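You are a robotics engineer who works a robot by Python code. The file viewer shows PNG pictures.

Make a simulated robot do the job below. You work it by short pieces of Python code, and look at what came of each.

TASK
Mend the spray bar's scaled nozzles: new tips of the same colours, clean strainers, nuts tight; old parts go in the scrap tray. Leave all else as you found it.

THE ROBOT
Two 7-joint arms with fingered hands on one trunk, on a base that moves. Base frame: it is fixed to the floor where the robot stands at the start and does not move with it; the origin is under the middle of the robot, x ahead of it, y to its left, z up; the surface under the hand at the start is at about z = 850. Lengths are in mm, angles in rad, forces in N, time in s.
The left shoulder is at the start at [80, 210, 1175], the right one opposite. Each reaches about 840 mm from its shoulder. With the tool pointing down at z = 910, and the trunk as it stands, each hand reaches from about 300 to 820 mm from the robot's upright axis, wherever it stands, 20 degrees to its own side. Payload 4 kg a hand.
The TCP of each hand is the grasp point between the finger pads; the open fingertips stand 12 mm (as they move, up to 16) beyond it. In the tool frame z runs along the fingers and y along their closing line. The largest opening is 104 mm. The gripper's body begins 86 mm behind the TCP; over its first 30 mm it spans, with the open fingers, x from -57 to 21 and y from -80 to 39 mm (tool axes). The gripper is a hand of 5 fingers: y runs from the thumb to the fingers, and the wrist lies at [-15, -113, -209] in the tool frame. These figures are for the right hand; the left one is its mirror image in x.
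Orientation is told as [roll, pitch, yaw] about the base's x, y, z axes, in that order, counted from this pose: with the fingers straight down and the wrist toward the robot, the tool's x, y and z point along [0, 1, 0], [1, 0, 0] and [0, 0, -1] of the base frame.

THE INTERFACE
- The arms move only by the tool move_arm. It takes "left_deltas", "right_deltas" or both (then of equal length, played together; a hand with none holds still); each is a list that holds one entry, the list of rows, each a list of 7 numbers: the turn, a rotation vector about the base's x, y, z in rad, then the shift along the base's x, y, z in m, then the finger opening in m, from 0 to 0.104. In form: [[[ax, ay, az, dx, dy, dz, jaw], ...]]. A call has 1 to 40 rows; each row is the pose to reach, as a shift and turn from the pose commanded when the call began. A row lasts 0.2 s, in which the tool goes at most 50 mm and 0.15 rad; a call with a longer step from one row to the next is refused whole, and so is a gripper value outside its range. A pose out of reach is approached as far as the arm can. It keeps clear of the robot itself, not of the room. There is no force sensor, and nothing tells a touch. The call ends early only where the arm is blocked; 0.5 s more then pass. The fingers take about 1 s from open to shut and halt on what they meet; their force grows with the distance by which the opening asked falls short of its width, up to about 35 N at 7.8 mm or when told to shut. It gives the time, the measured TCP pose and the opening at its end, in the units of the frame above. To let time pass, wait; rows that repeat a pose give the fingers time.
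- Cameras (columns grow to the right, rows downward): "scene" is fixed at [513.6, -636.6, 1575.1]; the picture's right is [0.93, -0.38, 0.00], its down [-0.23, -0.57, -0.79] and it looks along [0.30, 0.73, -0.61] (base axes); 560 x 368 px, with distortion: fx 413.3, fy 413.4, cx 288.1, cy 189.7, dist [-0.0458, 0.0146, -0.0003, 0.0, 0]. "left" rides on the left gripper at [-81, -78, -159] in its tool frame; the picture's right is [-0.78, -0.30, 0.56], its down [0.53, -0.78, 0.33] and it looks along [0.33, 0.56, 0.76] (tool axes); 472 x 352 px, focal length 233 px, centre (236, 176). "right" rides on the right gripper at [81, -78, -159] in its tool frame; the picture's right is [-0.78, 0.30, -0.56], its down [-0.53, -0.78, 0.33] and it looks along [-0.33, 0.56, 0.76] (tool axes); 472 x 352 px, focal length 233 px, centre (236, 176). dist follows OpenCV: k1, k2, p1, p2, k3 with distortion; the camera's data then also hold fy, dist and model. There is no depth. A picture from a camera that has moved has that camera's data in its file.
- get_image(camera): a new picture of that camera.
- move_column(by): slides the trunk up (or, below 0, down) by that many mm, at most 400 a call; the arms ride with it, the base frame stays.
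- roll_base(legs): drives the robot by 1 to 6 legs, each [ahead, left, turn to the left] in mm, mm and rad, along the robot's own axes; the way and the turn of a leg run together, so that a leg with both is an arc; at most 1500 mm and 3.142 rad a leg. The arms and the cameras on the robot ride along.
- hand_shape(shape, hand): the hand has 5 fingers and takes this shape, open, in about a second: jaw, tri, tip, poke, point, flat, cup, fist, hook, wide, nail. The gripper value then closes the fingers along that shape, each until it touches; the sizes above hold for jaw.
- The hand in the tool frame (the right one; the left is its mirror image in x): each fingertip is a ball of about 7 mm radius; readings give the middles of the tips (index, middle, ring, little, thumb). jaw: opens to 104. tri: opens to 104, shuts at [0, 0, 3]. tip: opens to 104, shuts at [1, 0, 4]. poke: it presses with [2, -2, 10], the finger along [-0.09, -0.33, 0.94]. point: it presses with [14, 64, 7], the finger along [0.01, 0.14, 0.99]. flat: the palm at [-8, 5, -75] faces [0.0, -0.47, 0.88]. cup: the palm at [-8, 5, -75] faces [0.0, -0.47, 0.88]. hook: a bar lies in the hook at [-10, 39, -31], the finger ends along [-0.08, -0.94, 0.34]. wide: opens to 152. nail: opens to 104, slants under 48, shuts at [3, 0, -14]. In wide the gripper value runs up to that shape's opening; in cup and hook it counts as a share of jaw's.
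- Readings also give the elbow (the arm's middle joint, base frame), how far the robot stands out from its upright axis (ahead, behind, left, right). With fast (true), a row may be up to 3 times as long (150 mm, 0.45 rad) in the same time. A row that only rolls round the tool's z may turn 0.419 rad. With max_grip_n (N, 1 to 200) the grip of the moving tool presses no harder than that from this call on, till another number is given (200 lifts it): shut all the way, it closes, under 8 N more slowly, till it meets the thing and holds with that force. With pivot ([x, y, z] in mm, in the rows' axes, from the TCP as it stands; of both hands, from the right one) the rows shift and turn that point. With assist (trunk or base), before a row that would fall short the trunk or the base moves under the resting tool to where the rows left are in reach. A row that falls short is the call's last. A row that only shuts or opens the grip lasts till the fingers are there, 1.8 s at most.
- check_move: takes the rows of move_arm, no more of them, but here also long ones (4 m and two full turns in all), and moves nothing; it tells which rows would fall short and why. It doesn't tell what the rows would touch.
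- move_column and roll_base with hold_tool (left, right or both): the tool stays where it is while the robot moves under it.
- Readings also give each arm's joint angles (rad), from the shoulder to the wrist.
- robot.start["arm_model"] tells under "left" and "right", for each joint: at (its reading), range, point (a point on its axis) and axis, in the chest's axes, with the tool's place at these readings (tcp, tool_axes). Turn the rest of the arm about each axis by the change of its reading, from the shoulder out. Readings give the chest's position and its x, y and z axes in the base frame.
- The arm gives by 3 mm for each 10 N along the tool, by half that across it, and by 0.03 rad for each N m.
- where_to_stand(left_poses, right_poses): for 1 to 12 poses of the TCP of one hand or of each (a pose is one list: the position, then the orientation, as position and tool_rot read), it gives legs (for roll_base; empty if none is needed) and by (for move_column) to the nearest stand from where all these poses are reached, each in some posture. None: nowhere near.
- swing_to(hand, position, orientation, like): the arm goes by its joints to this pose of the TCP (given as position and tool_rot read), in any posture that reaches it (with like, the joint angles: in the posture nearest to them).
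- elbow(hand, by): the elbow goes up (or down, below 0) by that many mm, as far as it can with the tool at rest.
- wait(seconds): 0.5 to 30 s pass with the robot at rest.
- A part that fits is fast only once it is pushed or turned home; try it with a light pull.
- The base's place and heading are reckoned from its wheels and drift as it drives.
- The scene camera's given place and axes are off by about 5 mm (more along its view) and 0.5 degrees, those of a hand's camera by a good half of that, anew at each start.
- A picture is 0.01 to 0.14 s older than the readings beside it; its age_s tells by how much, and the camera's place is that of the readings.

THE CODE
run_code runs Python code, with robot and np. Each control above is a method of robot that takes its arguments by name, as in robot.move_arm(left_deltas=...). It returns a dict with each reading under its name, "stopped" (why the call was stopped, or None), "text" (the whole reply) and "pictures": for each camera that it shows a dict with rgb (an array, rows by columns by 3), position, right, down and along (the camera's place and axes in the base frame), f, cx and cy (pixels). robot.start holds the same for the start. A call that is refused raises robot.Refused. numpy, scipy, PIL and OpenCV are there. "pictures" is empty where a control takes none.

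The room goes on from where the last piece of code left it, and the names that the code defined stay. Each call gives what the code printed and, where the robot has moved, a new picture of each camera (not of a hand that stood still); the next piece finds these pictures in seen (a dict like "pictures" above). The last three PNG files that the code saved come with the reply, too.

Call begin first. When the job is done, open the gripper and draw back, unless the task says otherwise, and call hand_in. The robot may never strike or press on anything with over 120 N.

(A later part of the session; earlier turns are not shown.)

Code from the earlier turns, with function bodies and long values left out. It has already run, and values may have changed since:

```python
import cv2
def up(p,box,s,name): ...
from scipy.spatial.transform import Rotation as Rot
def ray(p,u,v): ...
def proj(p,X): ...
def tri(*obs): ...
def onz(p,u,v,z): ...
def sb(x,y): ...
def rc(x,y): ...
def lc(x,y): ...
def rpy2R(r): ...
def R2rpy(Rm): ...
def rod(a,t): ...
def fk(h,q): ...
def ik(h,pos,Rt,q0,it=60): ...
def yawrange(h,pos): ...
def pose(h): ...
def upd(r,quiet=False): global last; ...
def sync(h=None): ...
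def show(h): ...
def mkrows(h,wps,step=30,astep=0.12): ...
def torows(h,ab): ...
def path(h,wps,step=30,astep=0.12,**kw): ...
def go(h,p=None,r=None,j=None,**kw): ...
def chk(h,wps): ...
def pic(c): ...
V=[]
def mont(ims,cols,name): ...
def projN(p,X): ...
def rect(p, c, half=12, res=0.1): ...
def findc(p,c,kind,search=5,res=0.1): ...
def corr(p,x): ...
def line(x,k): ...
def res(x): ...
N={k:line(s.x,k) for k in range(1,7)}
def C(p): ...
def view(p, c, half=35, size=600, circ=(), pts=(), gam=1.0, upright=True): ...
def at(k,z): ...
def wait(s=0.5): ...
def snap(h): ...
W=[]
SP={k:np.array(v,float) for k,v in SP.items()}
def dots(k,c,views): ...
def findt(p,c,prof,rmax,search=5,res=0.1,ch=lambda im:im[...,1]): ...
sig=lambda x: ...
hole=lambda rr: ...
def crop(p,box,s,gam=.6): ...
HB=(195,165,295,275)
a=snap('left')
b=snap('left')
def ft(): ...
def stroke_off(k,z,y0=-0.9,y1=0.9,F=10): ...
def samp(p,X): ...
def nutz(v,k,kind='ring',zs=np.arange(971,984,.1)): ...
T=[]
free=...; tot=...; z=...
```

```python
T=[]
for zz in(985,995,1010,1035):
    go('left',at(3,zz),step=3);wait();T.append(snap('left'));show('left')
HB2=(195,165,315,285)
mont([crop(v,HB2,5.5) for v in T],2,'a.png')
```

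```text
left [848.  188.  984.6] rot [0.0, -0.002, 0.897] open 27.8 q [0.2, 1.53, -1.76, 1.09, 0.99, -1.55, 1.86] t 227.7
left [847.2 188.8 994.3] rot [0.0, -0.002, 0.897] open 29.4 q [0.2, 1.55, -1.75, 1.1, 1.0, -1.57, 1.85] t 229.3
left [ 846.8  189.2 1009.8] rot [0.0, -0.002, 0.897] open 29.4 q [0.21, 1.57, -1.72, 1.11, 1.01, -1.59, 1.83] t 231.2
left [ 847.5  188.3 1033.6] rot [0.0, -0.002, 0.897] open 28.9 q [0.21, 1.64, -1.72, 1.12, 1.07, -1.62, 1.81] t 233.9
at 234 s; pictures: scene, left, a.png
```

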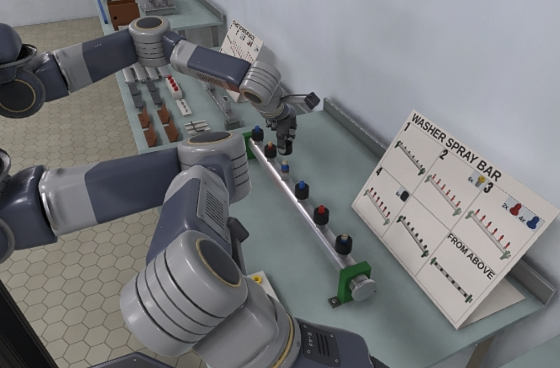

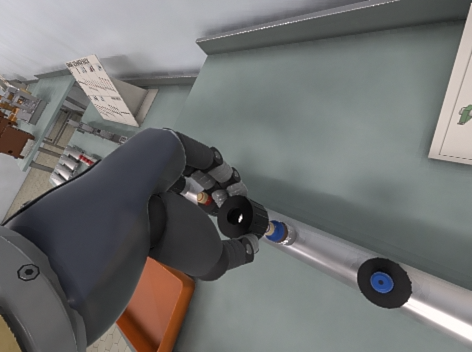

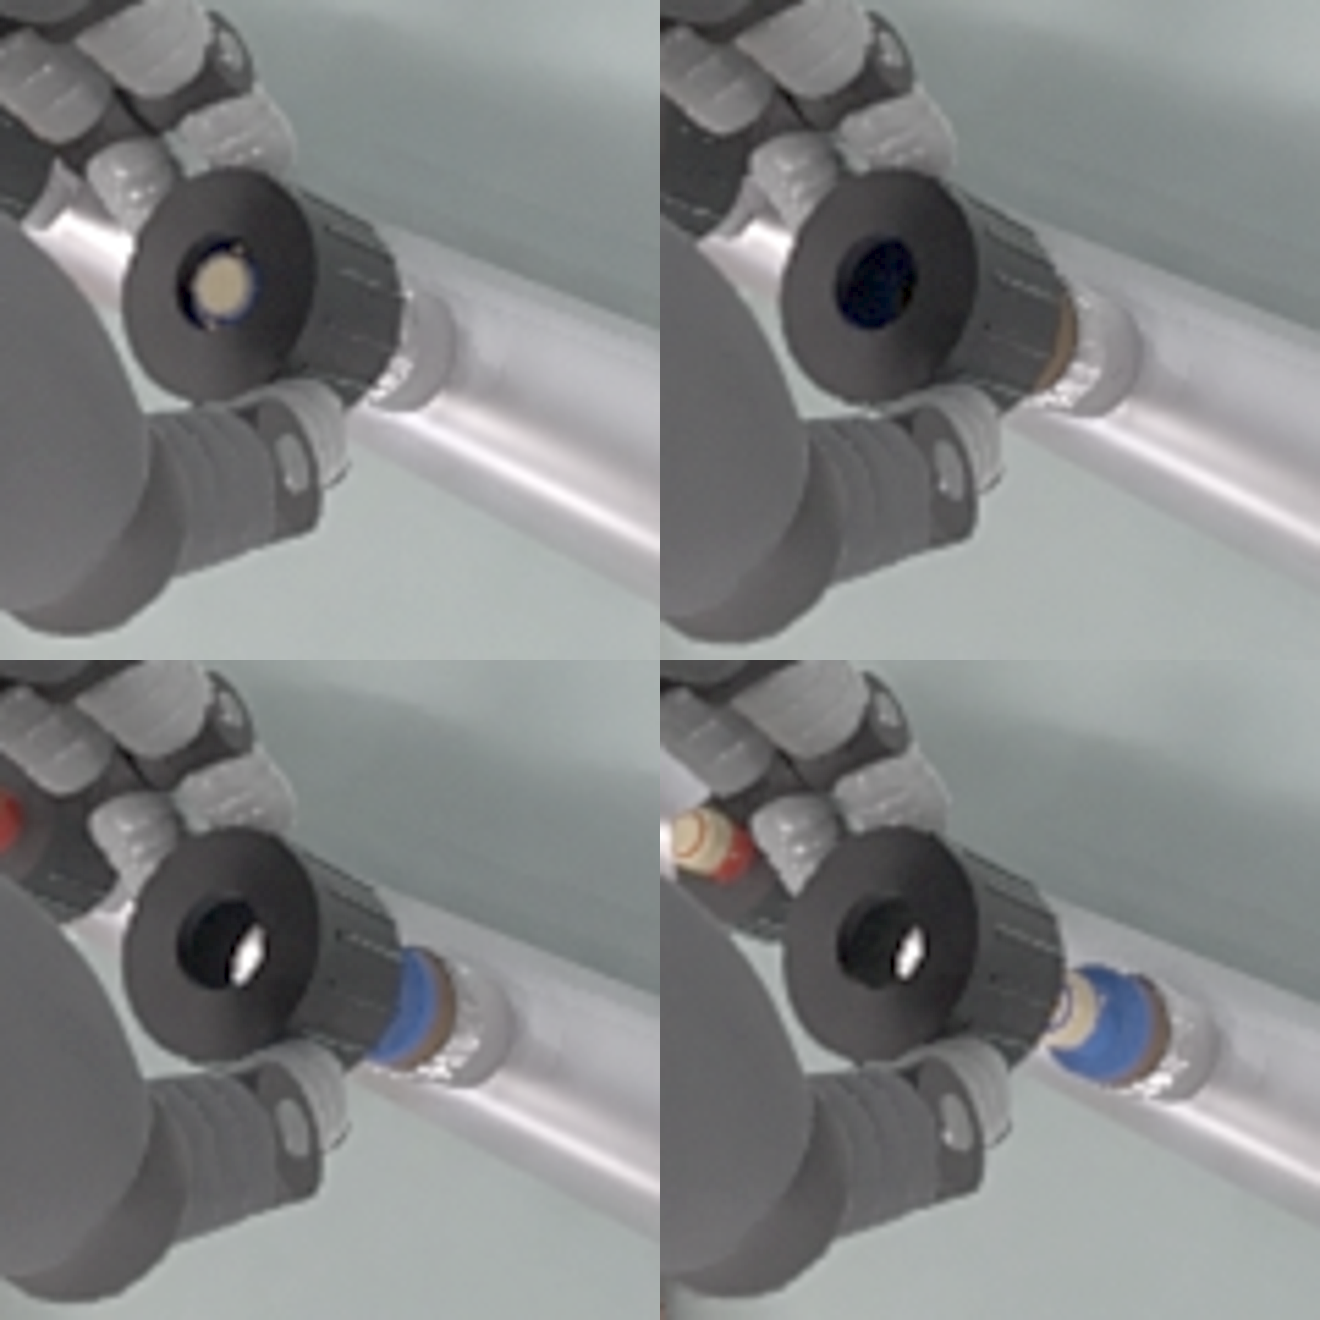

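```python
print(tri((C(V[0]),305,126),(C(V[4]),299,94),(C(V[8]),380,123),(C(V[9]),295,93),(C(V[5]),897-472,437-352),(C(V[1]),700-472,194)))
NUTREF=T[-1]
go('left',[790,180,1035],[0,0,0.3]);go('left',[730,150,1000],[0,0,0]);go('left',[730,150,885],step=20);wait();show('left');a=snap('left')
mont([crop(a,HB2,5.5),view(a,at(3,965),35,660,[(at(3,966),10),(at(3,958),11)],[N[3]],.7)],2,'a.png')
```

```text
(array([1005.58,   96.09,  855.05]), array([1.76, 1.53, 1.47, 2.09, 0.36, 1.63]))
  off [-0.5  1.3  3. ] [0.002, -0.0, -0.003]
left [730.4 148.4 884.6] rot [-0.001, 0.002, -0.001] open 27.9 q [0.53, 1.37, -1.99, 1.69, 0.6, -1.08, 1.57] t 238.8
at 239 s; pictures: scene, left, a.png
```

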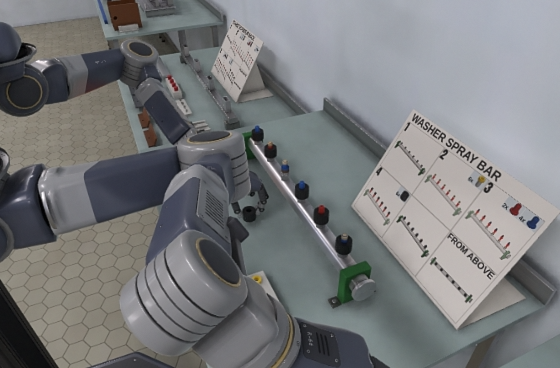

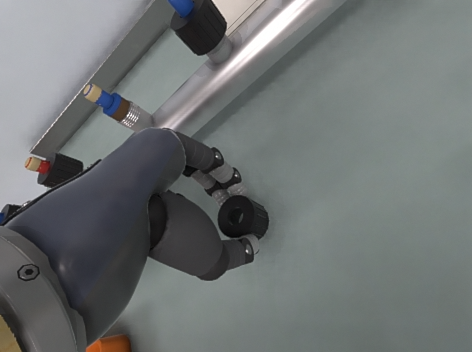

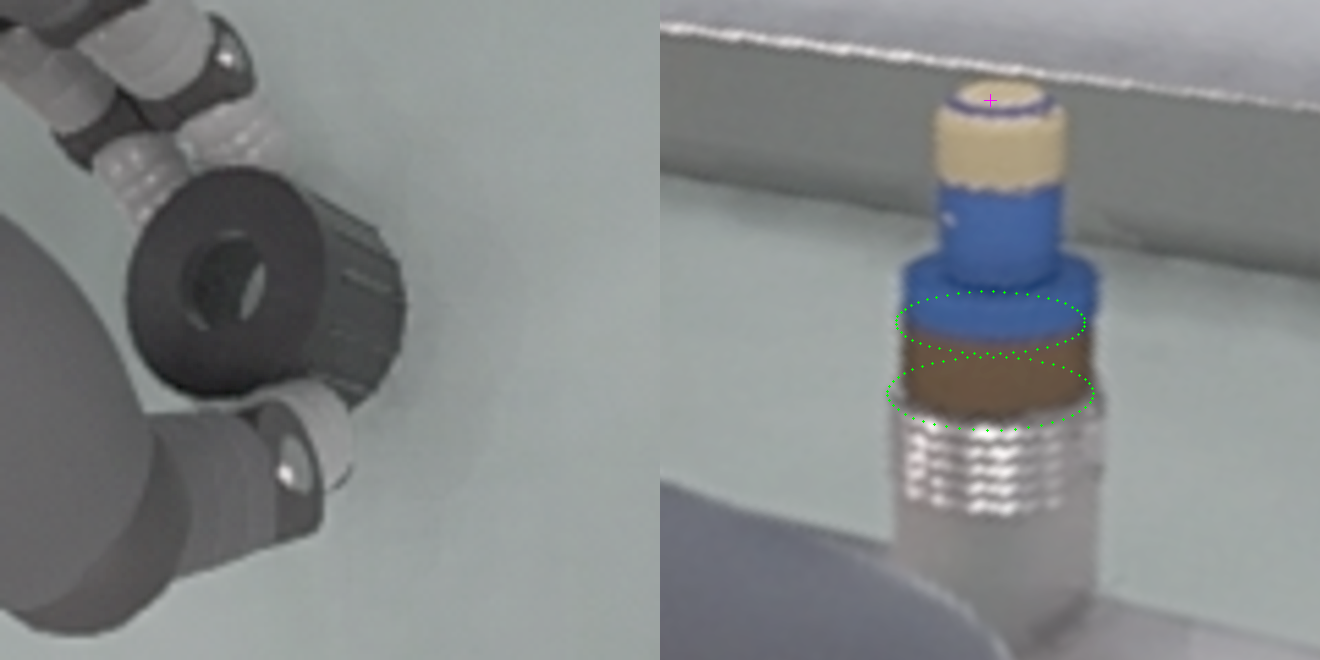

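```python
SIDE3=a
T=[]
for zz in(875,872,869,866):
    go('left',[730,150,zz],step=4);wait();T.append(snap('left'));show('left')
    if pose('left')[0][2]>zz+2.2:break
mont([crop(v,HB,5.5) for v in T],2,'a.png')
```

```text
left [730.6 151.6 874.9] rot [-0.001, 0.002, -0.001] open 27.9 q [0.53, 1.35, -2.0, 1.68, 0.57, -1.07, 1.57] t 240.1
left [730.3 151.1 871.4] rot [-0.001, 0.002, -0.001] open 27.9 q [0.53, 1.34, -2.01, 1.67, 0.56, -1.06, 1.58] t 241.1
left [730.3 151.5 869.5] rot [-0.002, 0.0, -0.002] open 27.9 q [0.52, 1.36, -2.02, 1.68, 0.57, -1.06, 1.59] t 242.3
  off [0.9 0.8 3.1] [-0.002, -0.002, -0.002]
left [731.  150.8 869.1] rot [-0.002, 0.0, -0.002] open 27.9 q [0.52, 1.36, -2.02, 1.67, 0.57, -1.05, 1.59] t 243.3
at 243 s; pictures: scene, left, a.png
```

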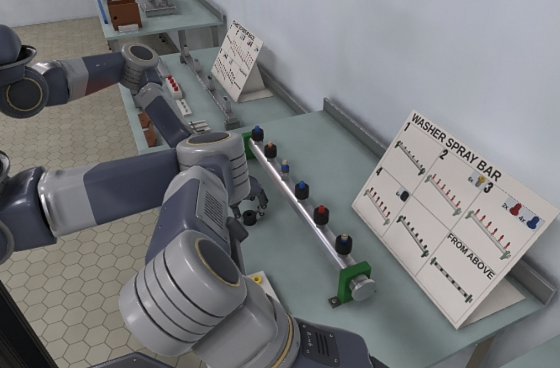

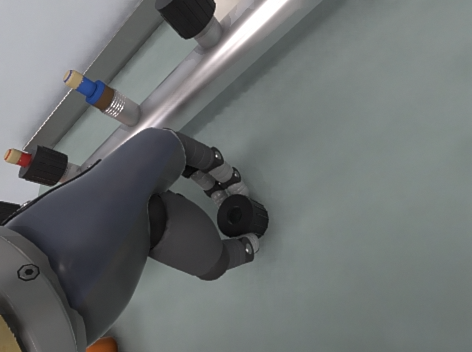

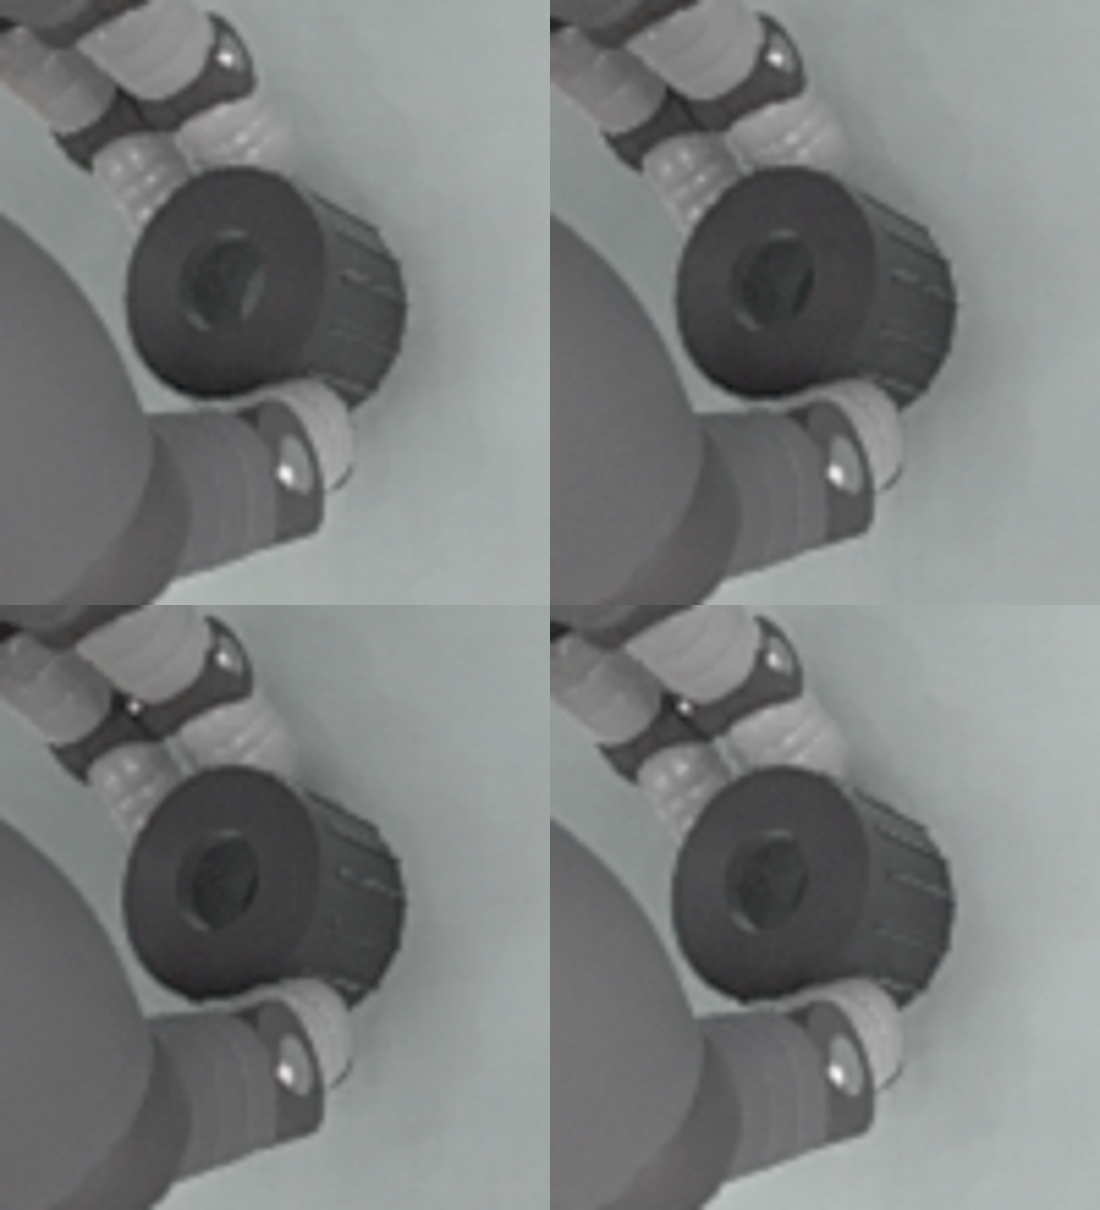

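```python
go('left',[730,150,869]);go('left',j=50);wait();NUT3=snap('left')
go('left',[730,150,900],step=10);wait();b=snap('left')
ALL=W+T+[SIDE3,NUTREF,NUT3,b]
ALL0=list(ALL)
cp=np.array([v['tR'].T@(v['position']-v['tp']) for v in ALL]);print(cp.mean(0),cp.std(0))
cr=Rot.from_matrix([v['tR'].T@np.array([v['right'],v['down'],v['along']]).T for v in ALL]).mean().as_matrix();print(np.round(cr,4).tolist())
CP=np.array([-81.2,-78.4,-159.0]);CR=cr
def toolof(v):
    A=np.array([v['right'],v['down'],v['along']]).T;Rt=A@CR.T;return np.array(v['position'])-Rt@CP,Rt
def intool(v,X):
    t,Rt=toolof(v);return Rt.T@(np.array(X)-t)
def fromtool(v,x):
    t,Rt=toolof(v);return t+Rt@np.array(x,float)
go('left',[730,150,1030]);go('left',at(3,1020),[0,0,-0.3],j=36);go('left',at(3,984),step=10);wait();a=snap('left');show('left')
uv,sc,X=findc(C(a),at(3,989.1),'ring');print(X,sc,intool(a,X),ft())
mont([crop(b,HB2,5.5),crop(a,HB2,5.5)],2,'a.png')
```

```text
[ -81.55  -78.77 -159.15] [1.04 0.73 0.63]
[[-0.7764, 0.5346, 0.3338], [-0.2958, -0.7768, 0.556], [0.5566, 0.333, 0.7612]]
left [847.3 189.3 984.8] rot [0.002, -0.002, -0.3] open 35.8 q [0.59, 1.54, -1.73, 1.36, 1.2, -0.85, 0.64] t 252.6
[846.28 187.28 989.1 ] 0.9127769 [-0.37  1.55 -5.3 ] [[-8.1, 24.8, 4.0], [8.6, 24.8, 4.5], [-0.3, -25.8, 3.5]]
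at 253 s; pictures: scene, left, a.png
```

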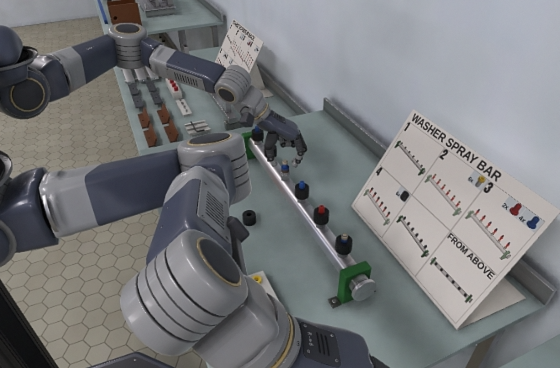

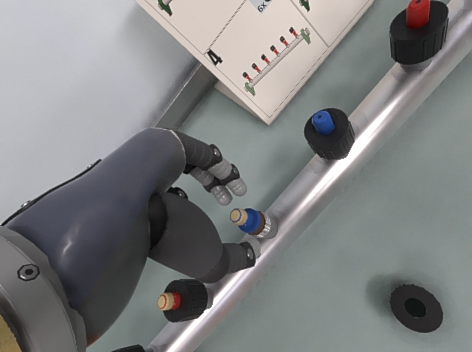

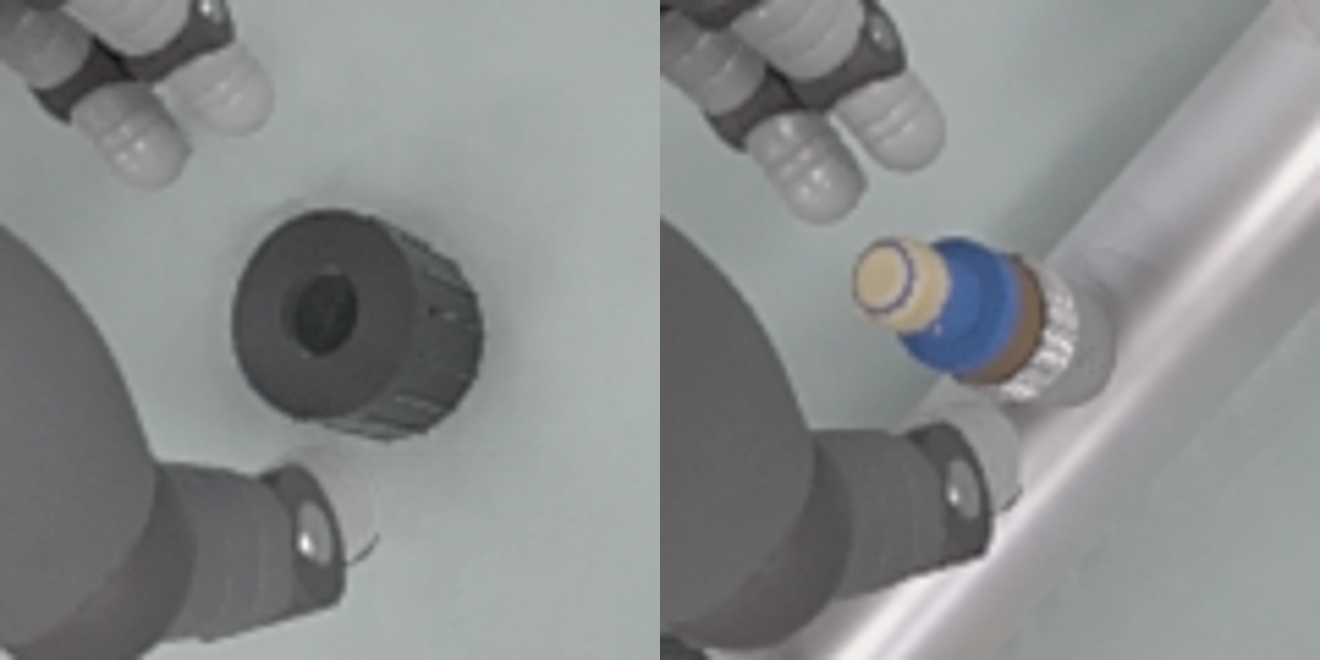

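```python
go('left',at(3,983.5));go('left',j=0,max_grip_n=5);wait();T=[snap('left')];show('left');print(ft())
for zz in(989,1000,1025):
    go('left',at(3,zz),step=3);wait();T.append(snap('left'));show('left');print(ft())
mont([crop(v,HB,6) for v in T],2,'a.png')
```

```text
left [847.8 189.3 984.5] rot [0.002, -0.002, -0.3] open 4.7 q [0.59, 1.54, -1.73, 1.36, 1.2, -0.84, 0.63] t 255.1
[[-9.5, 8.6, 3.9], [9.0, 8.0, 4.2], [0.4, -12.0, 3.6]]
left [846.8 188.1 988.3] rot [0.002, -0.002, -0.3] open 3.4 q [0.59, 1.55, -1.72, 1.36, 1.21, -0.86, 0.63] t 256.4
[[-9.7, 7.2, 4.4], [9.0, 8.0, 4.2], [-0.4, -13.2, 2.5]]
left [846.7 189.4 998.8] rot [0.002, -0.002, -0.3] open 3.4 q [0.6, 1.58, -1.72, 1.36, 1.24, -0.86, 0.62] t 258.0
[[-9.7, 7.2, 4.4], [9.0, 8.0, 4.2], [-0.4, -13.2, 2.5]]
left [ 847.1  188.6 1024.1] rot [0.002, -0.002, -0.3] open 3.4 q [0.6, 1.61, -1.67, 1.37, 1.28, -0.91, 0.6] t 260.6
[[-9.7, 7.2, 4.4], [9.0, 8.0, 4.2], [-0.4, -13.2, 2.5]]
at 261 s; pictures: scene, left, a.png
```

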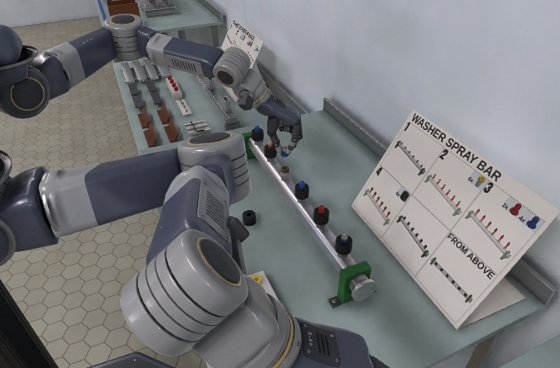

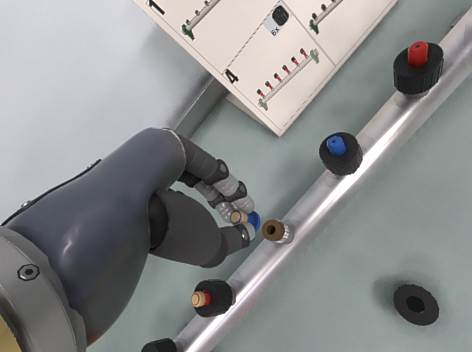

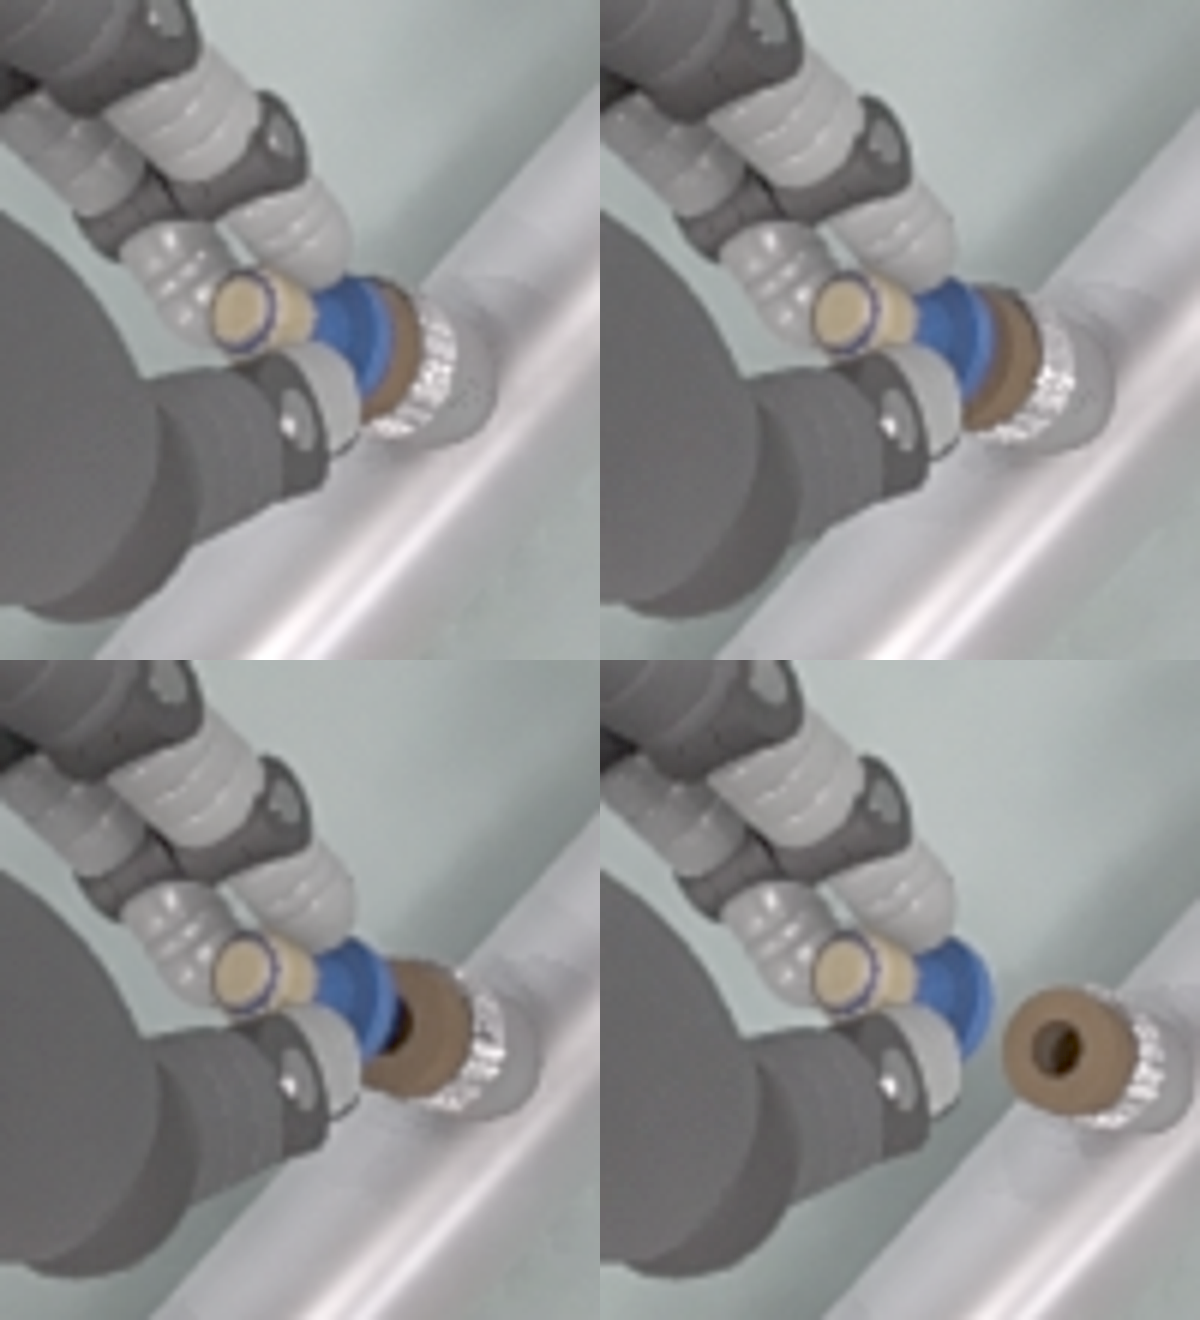

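```python
TIPREF=T
go('left',[760,250,1030],[0,0,0]);go('left',[640,410,980],[0,0,0.2]);wait();show('left');a=snap('left')
up(a,(100,100,472,352),3,'a.png')
```

```text
left [638.9 409.4 980.1] rot [-0.002, 0.0, 0.201] open 4.3 q [1.54, 1.66, -1.88, 2.1, 0.9, -0.85, 1.07] t 265.0
at 265 s; pictures: scene, left, a.png
```

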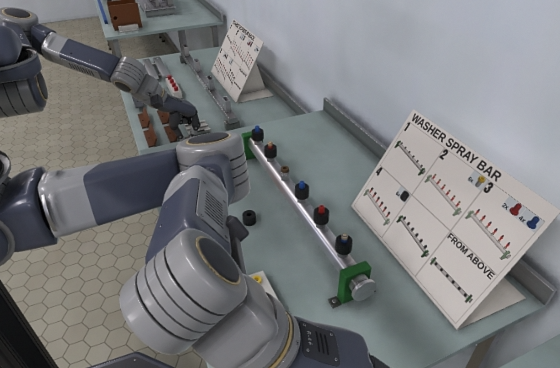

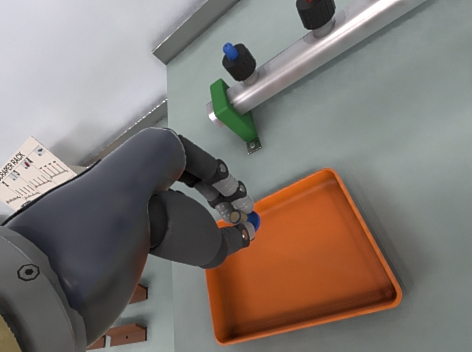

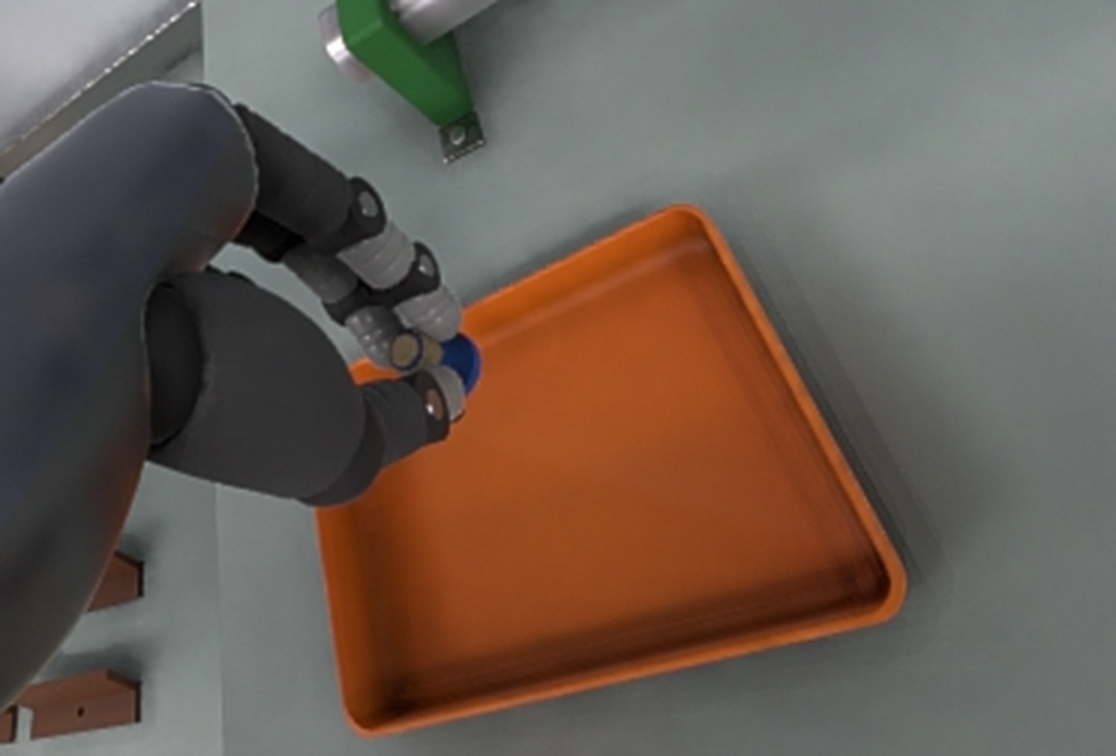

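```python
print([onz(C(a),*uv,882) for uv in[(331,166),(404,302),(218,348)]])
go('left',[625,465,920],[0,0,0.2]);go('left',[625,465,880],step=10);wait();show('left');a=snap('left')
go('left',j=34);wait();b=snap('left')
go('left',[625,465,960]);wait();c=snap('left')
mont([crop(a,HB2,4.5),crop(b,HB2,4.5),crop(c,(230,180,350,300),4.5)],3,'a.png')
```

```text
[array([699.01, 338.05, 882.  ]), array([559.81, 323.75, 882.  ]), array([536.1 , 522.78, 882.  ])]
left [625.  465.1 879.3] rot [-0.002, 0.0, 0.201] open 3.0 q [1.65, 1.44, -2.1, 1.9, 0.68, -0.62, 0.94] t 268.5
at 272 s; pictures: scene, left, a.png
```

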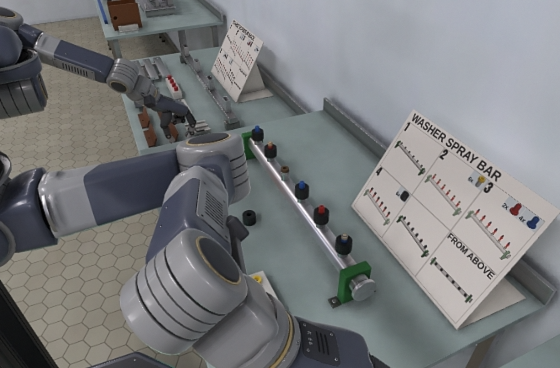

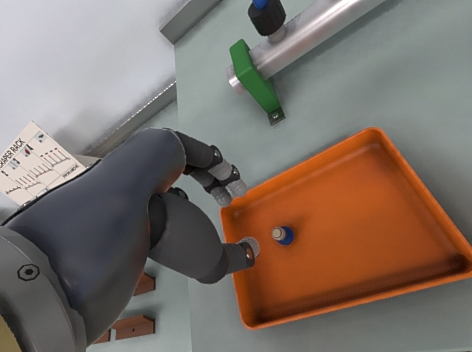

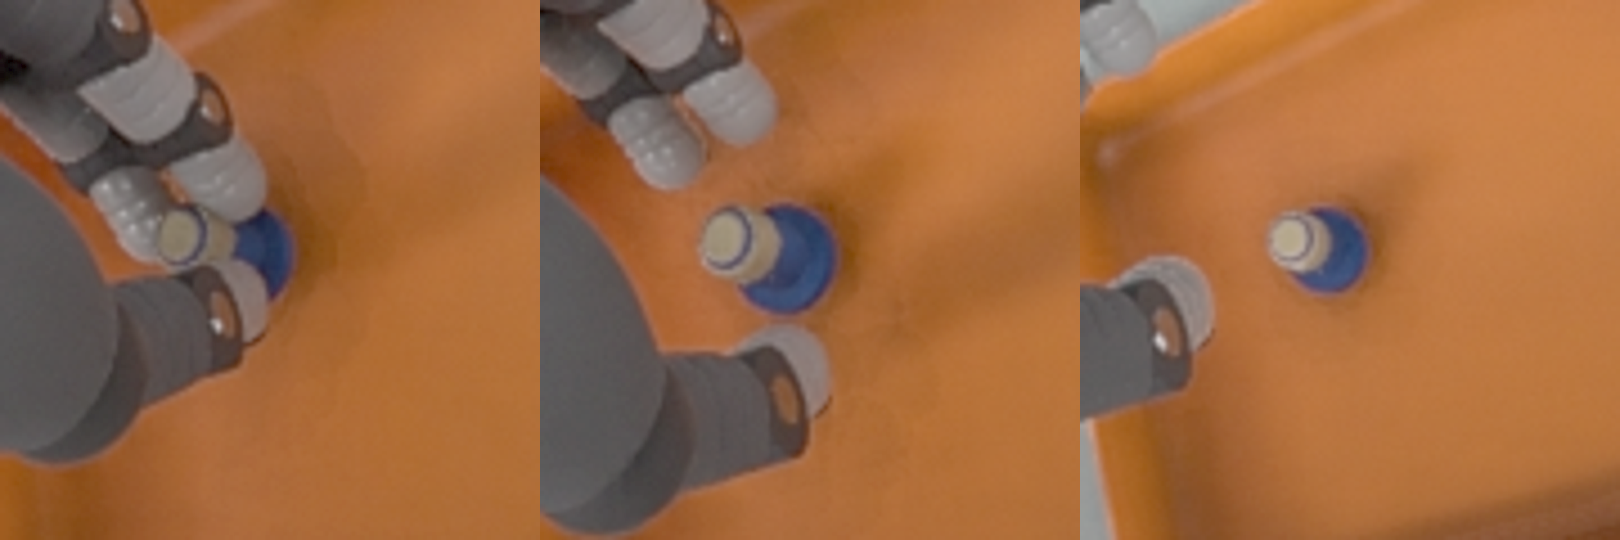

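```python
go('left',[650,420,1030],[0,0,0.1],j=40);go('left',at(3,1030),[0,0,-0.3]);go('left',at(3,985),step=12);go('left',at(3,967.5),step=6);wait();a=snap('left');show('left')
hole=lambda rr:sig(rr-4.4)
uv,sc,X=findt(C(a),at(3,967.3),hole,8,ch=lambda im:im[...,0]);print(X,sc,intool(a,X),ft())
mont([crop(a,HB,6),view(a,at(3,962),30,660,[(X,10.5),(X,4.4)],[X],.7)],2,'a.png')
```

```text
off [ 0.12  2.72 -0.5 ] [-0.003, -0.002, 0.001]
left [847.7 187.4 966.8] rot [-0.002, -0.003, -0.299] open 39.5 q [0.58, 1.56, -1.78, 1.35, 1.22, -0.8, 0.65] t 279.1
[845.58 188.98 967.3 ] 0.9352241 [-0.   -1.11 -0.26] [[-9.1, 26.4, 4.1], [8.1, 27.0, 4.0], [-0.3, -26.9, 2.6]]
at 279 s; pictures: scene, left, a.png
```

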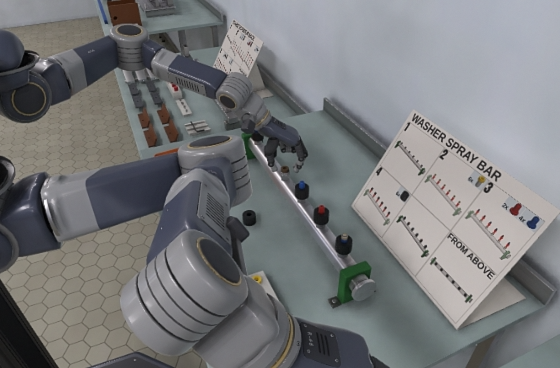

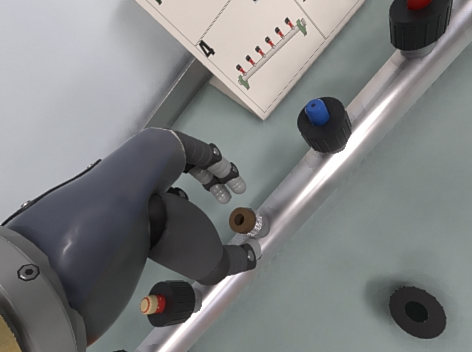

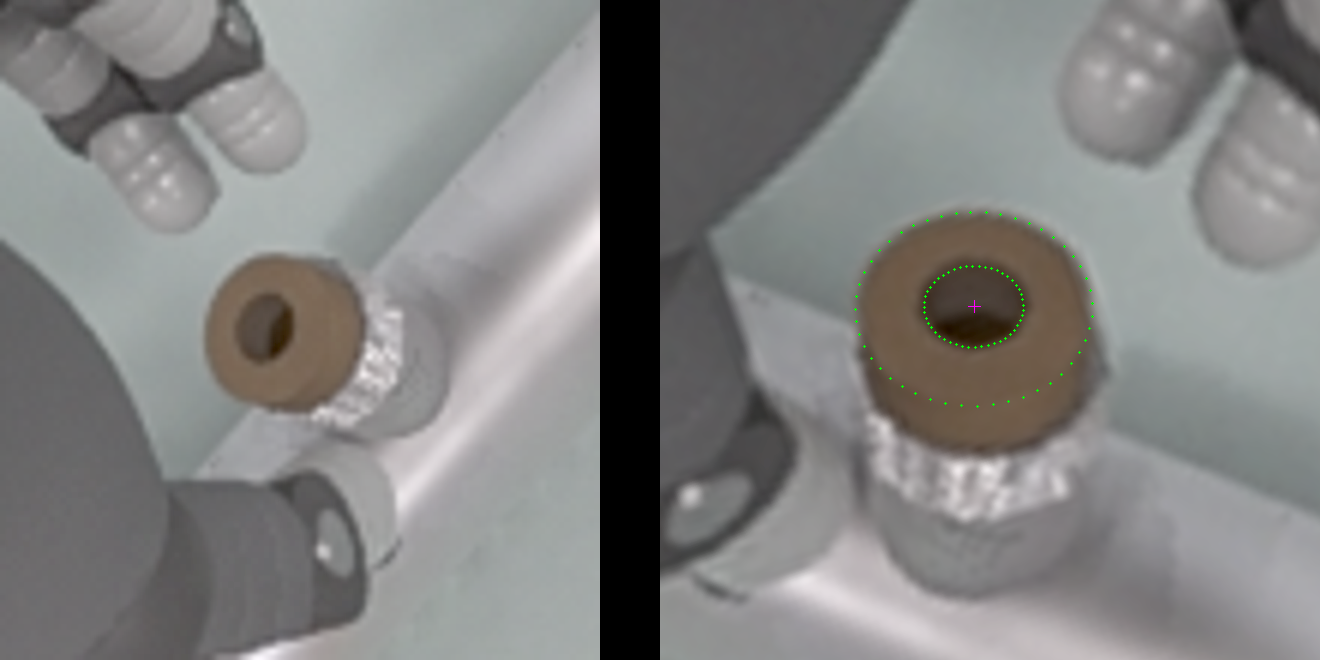

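```python
STR3=a
go('left',at(3,968)+[-1,0,0]);go('left',j=0,max_grip_n=5);wait();T=[snap('left')];show('left');print(ft())
for zz in(974,990,1020):
    go('left',at(3,zz)+[-1,0,0],step=3);wait();T.append(snap('left'));show('left');print(ft())
mont([crop(v,HB,6) for v in T],2,'a.png')
```

```text
off [ 1.82  1.12 -1.9 ] [-0.003, -0.002, 0.001]
left [847.9 189.3 966.1] rot [-0.002, -0.003, -0.299] open 11.9 q [0.58, 1.56, -1.78, 1.35, 1.22, -0.8, 0.66] t 281.9
[[-9.7, 9.5, 5.4], [8.1, 12.8, 4.7], [-0.1, -15.8, 2.8]]
left [846.4 188.3 972.8] rot [-0.002, -0.003, -0.299] open 11.6 q [0.58, 1.57, -1.79, 1.35, 1.23, -0.8, 0.65] t 283.3
[[-9.7, 10.3, 3.6], [9.0, 12.6, 4.8], [-0.1, -16.6, 3.2]]
left [845.8 189.4 989.5] rot [-0.002, -0.003, -0.299] open 12.3 q [0.59, 1.59, -1.76, 1.36, 1.26, -0.83, 0.64] t 285.2
[[-9.6, 9.0, 3.8], [9.0, 12.6, 4.8], [-0.9, -17.5, 3.6]]
left [ 846.4  188.9 1019.5] rot [-0.002, -0.003, -0.299] open 12.6 q [0.6, 1.64, -1.7, 1.37, 1.31, -0.88, 0.61] t 288.2
[[-9.6, 9.0, 3.8], [9.0, 12.6, 4.8], [-0.2, -17.0, 3.6]]
at 288 s; pictures: scene, left, a.png
```

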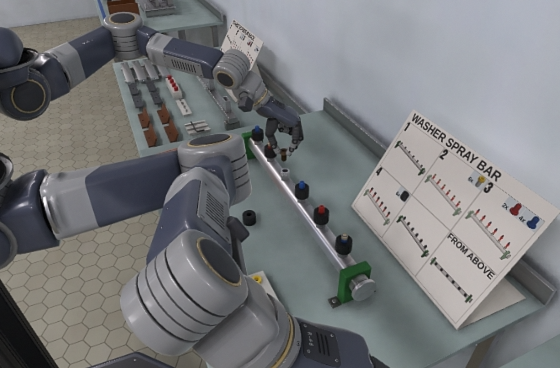

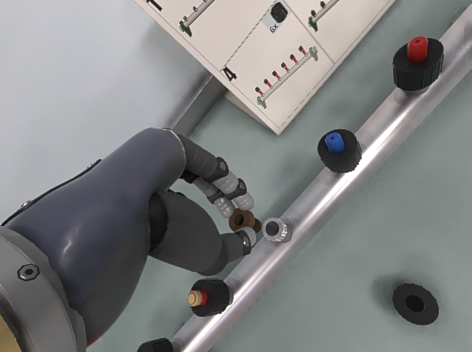

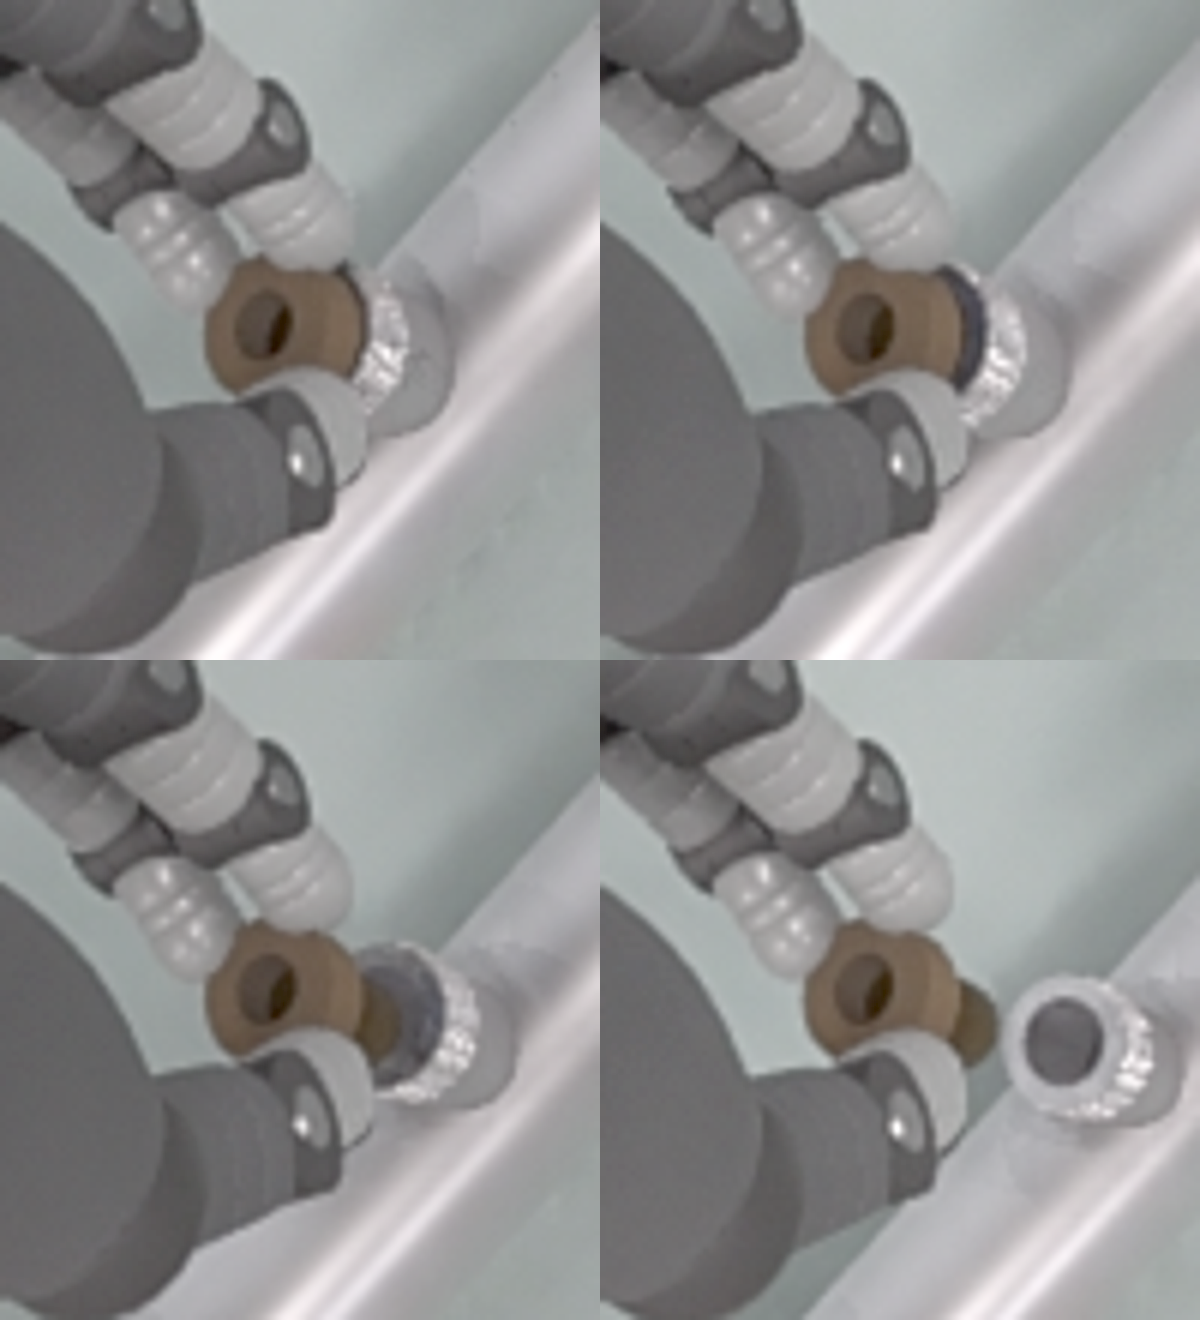

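```python
STRREF=T
go('left',[760,250,1030],[0,0,0]);go('left',[630,385,990],[0,0,0.2]);go('left',[625,385,920]);go('left',[625,385,890],step=10);wait();show('left');a=snap('left')
go('left',j=40);wait(1);b=snap('left')
go('left',[625,400,940]);wait();c=snap('left')
mont([crop(a,HB2,4.5),crop(b,HB2,4.5),crop(c,(230,170,350,290),4.5)],3,'a.png')
```

```text
left [624.9 385.2 890.5] rot [0.003, -0.002, 0.198] open 12.5 q [1.52, 1.38, -2.09, 2.07, 0.48, -0.89, 1.21] t 294.9
at 299 s; pictures: scene, left, a.png
```

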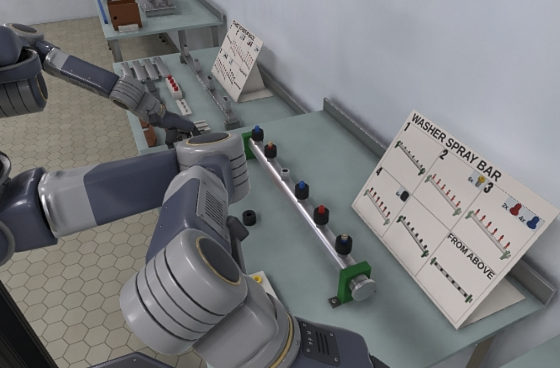

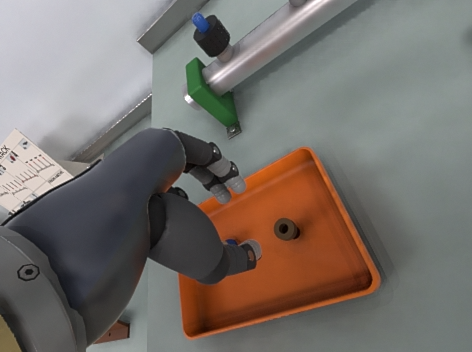

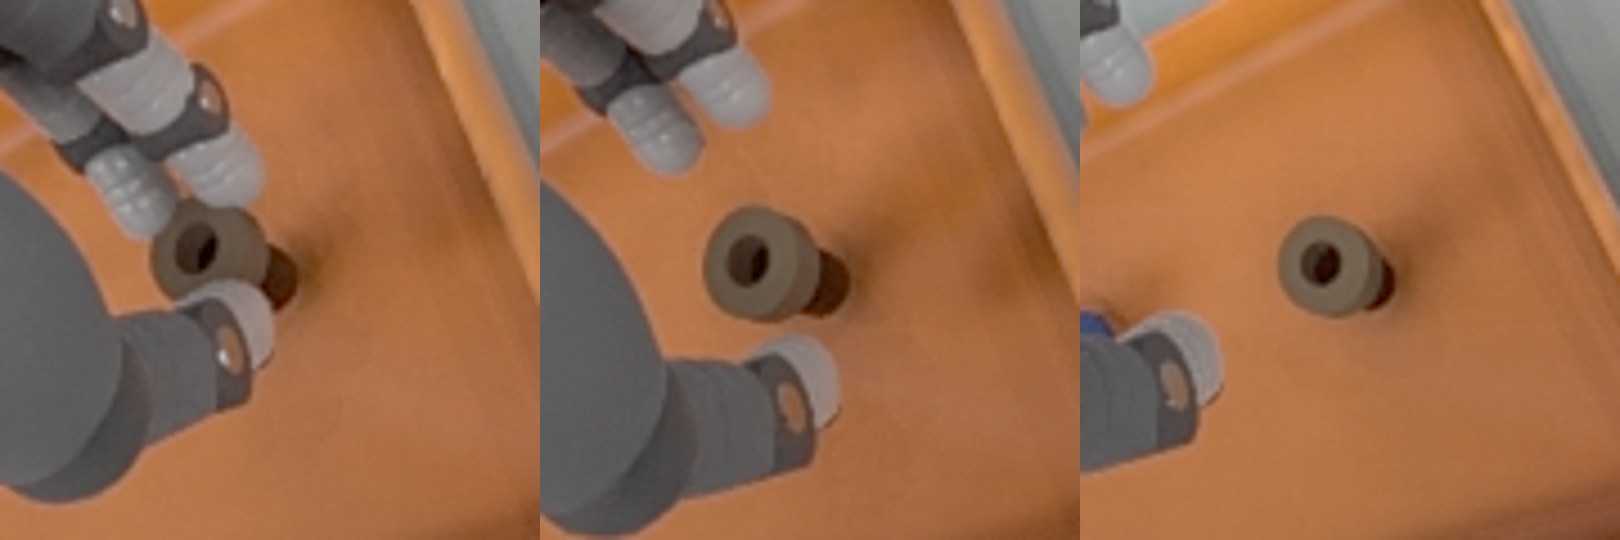

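```python
v=STRREF[-1];t,Rt=toolof(v)
uv,sc,X=findt(C(v),t+[0,0,1],hole,8,ch=lambda im:im[...,0]);print(X,sc,intool(v,X))
bore=lambda rr:sig(rr-7.2)
uv,sc,B=findt(C(v),at(3,959.3),bore,10,ch=lambda im:im[...,0]);print(B,sc)
im1=view(v,X-[0,0,15],25,600,[(X,10.5),(X-[0,0,8],10.5),(X-[0,0,28],6.5)],[X],.7)
im2=view(v,B,25,600,[(B,7.2),(B,11.2)],[B],.7)
uv,sc,X2=findt(C(c),np.array([625,386,884.]),hole,8,ch=lambda im:im[...,0]);uvb,sc,_=findt(C(b),np.array([625,386,884.]),hole,8,ch=lambda im:im[...,0]);print(tri((C(c),*uv),(C(b),*uvb)))
go('left',[640,380,1030],[0,0,0]);go('left',[690,100,1030],[0,0,-0.3]);go('left',SP['s1']+[0,0,60],[0,0,-0.5],j=40);wait();a=snap('left')
go('left',SP['s1']+[0,0,12],step=10);wait();b=snap('left');show('left')
for v in(a,b):
    uv,sc,X=findt(C(v),np.r_[SP['s1'][:2],887],hole,8);print(X,sc,intool(v,X))
mont([im1,im2,crop(b,HB,5.4)],3,'a.png')
```

```text
[ 845.38  190.03 1020.15] 0.82471836 [-0.28 -1.58 -1.01]
[847.08 188.08 959.3 ] 0.96648824
(array([619.61, 383.94, 891.08]), array([0.61, 0.61]))
  off [ 0.7  2.7 -0.6] [0.007, -0.002, -0.003]
left [674.8 -67.3 899.2] rot [-0.002, -0.003, -0.501] open 40.1 q [-0.01, 1.4, -1.87, 1.5, 0.74, -1.02, 1.36] t 308.0
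[674.97 -68.81 887.  ] 0.96090055 [-0.04 -0.08 62.35]
[676.27 -68.91 887.  ] 0.93477815 [-0.36  0.8  12.46]
at 308 s; pictures: scene, left, a.png
```

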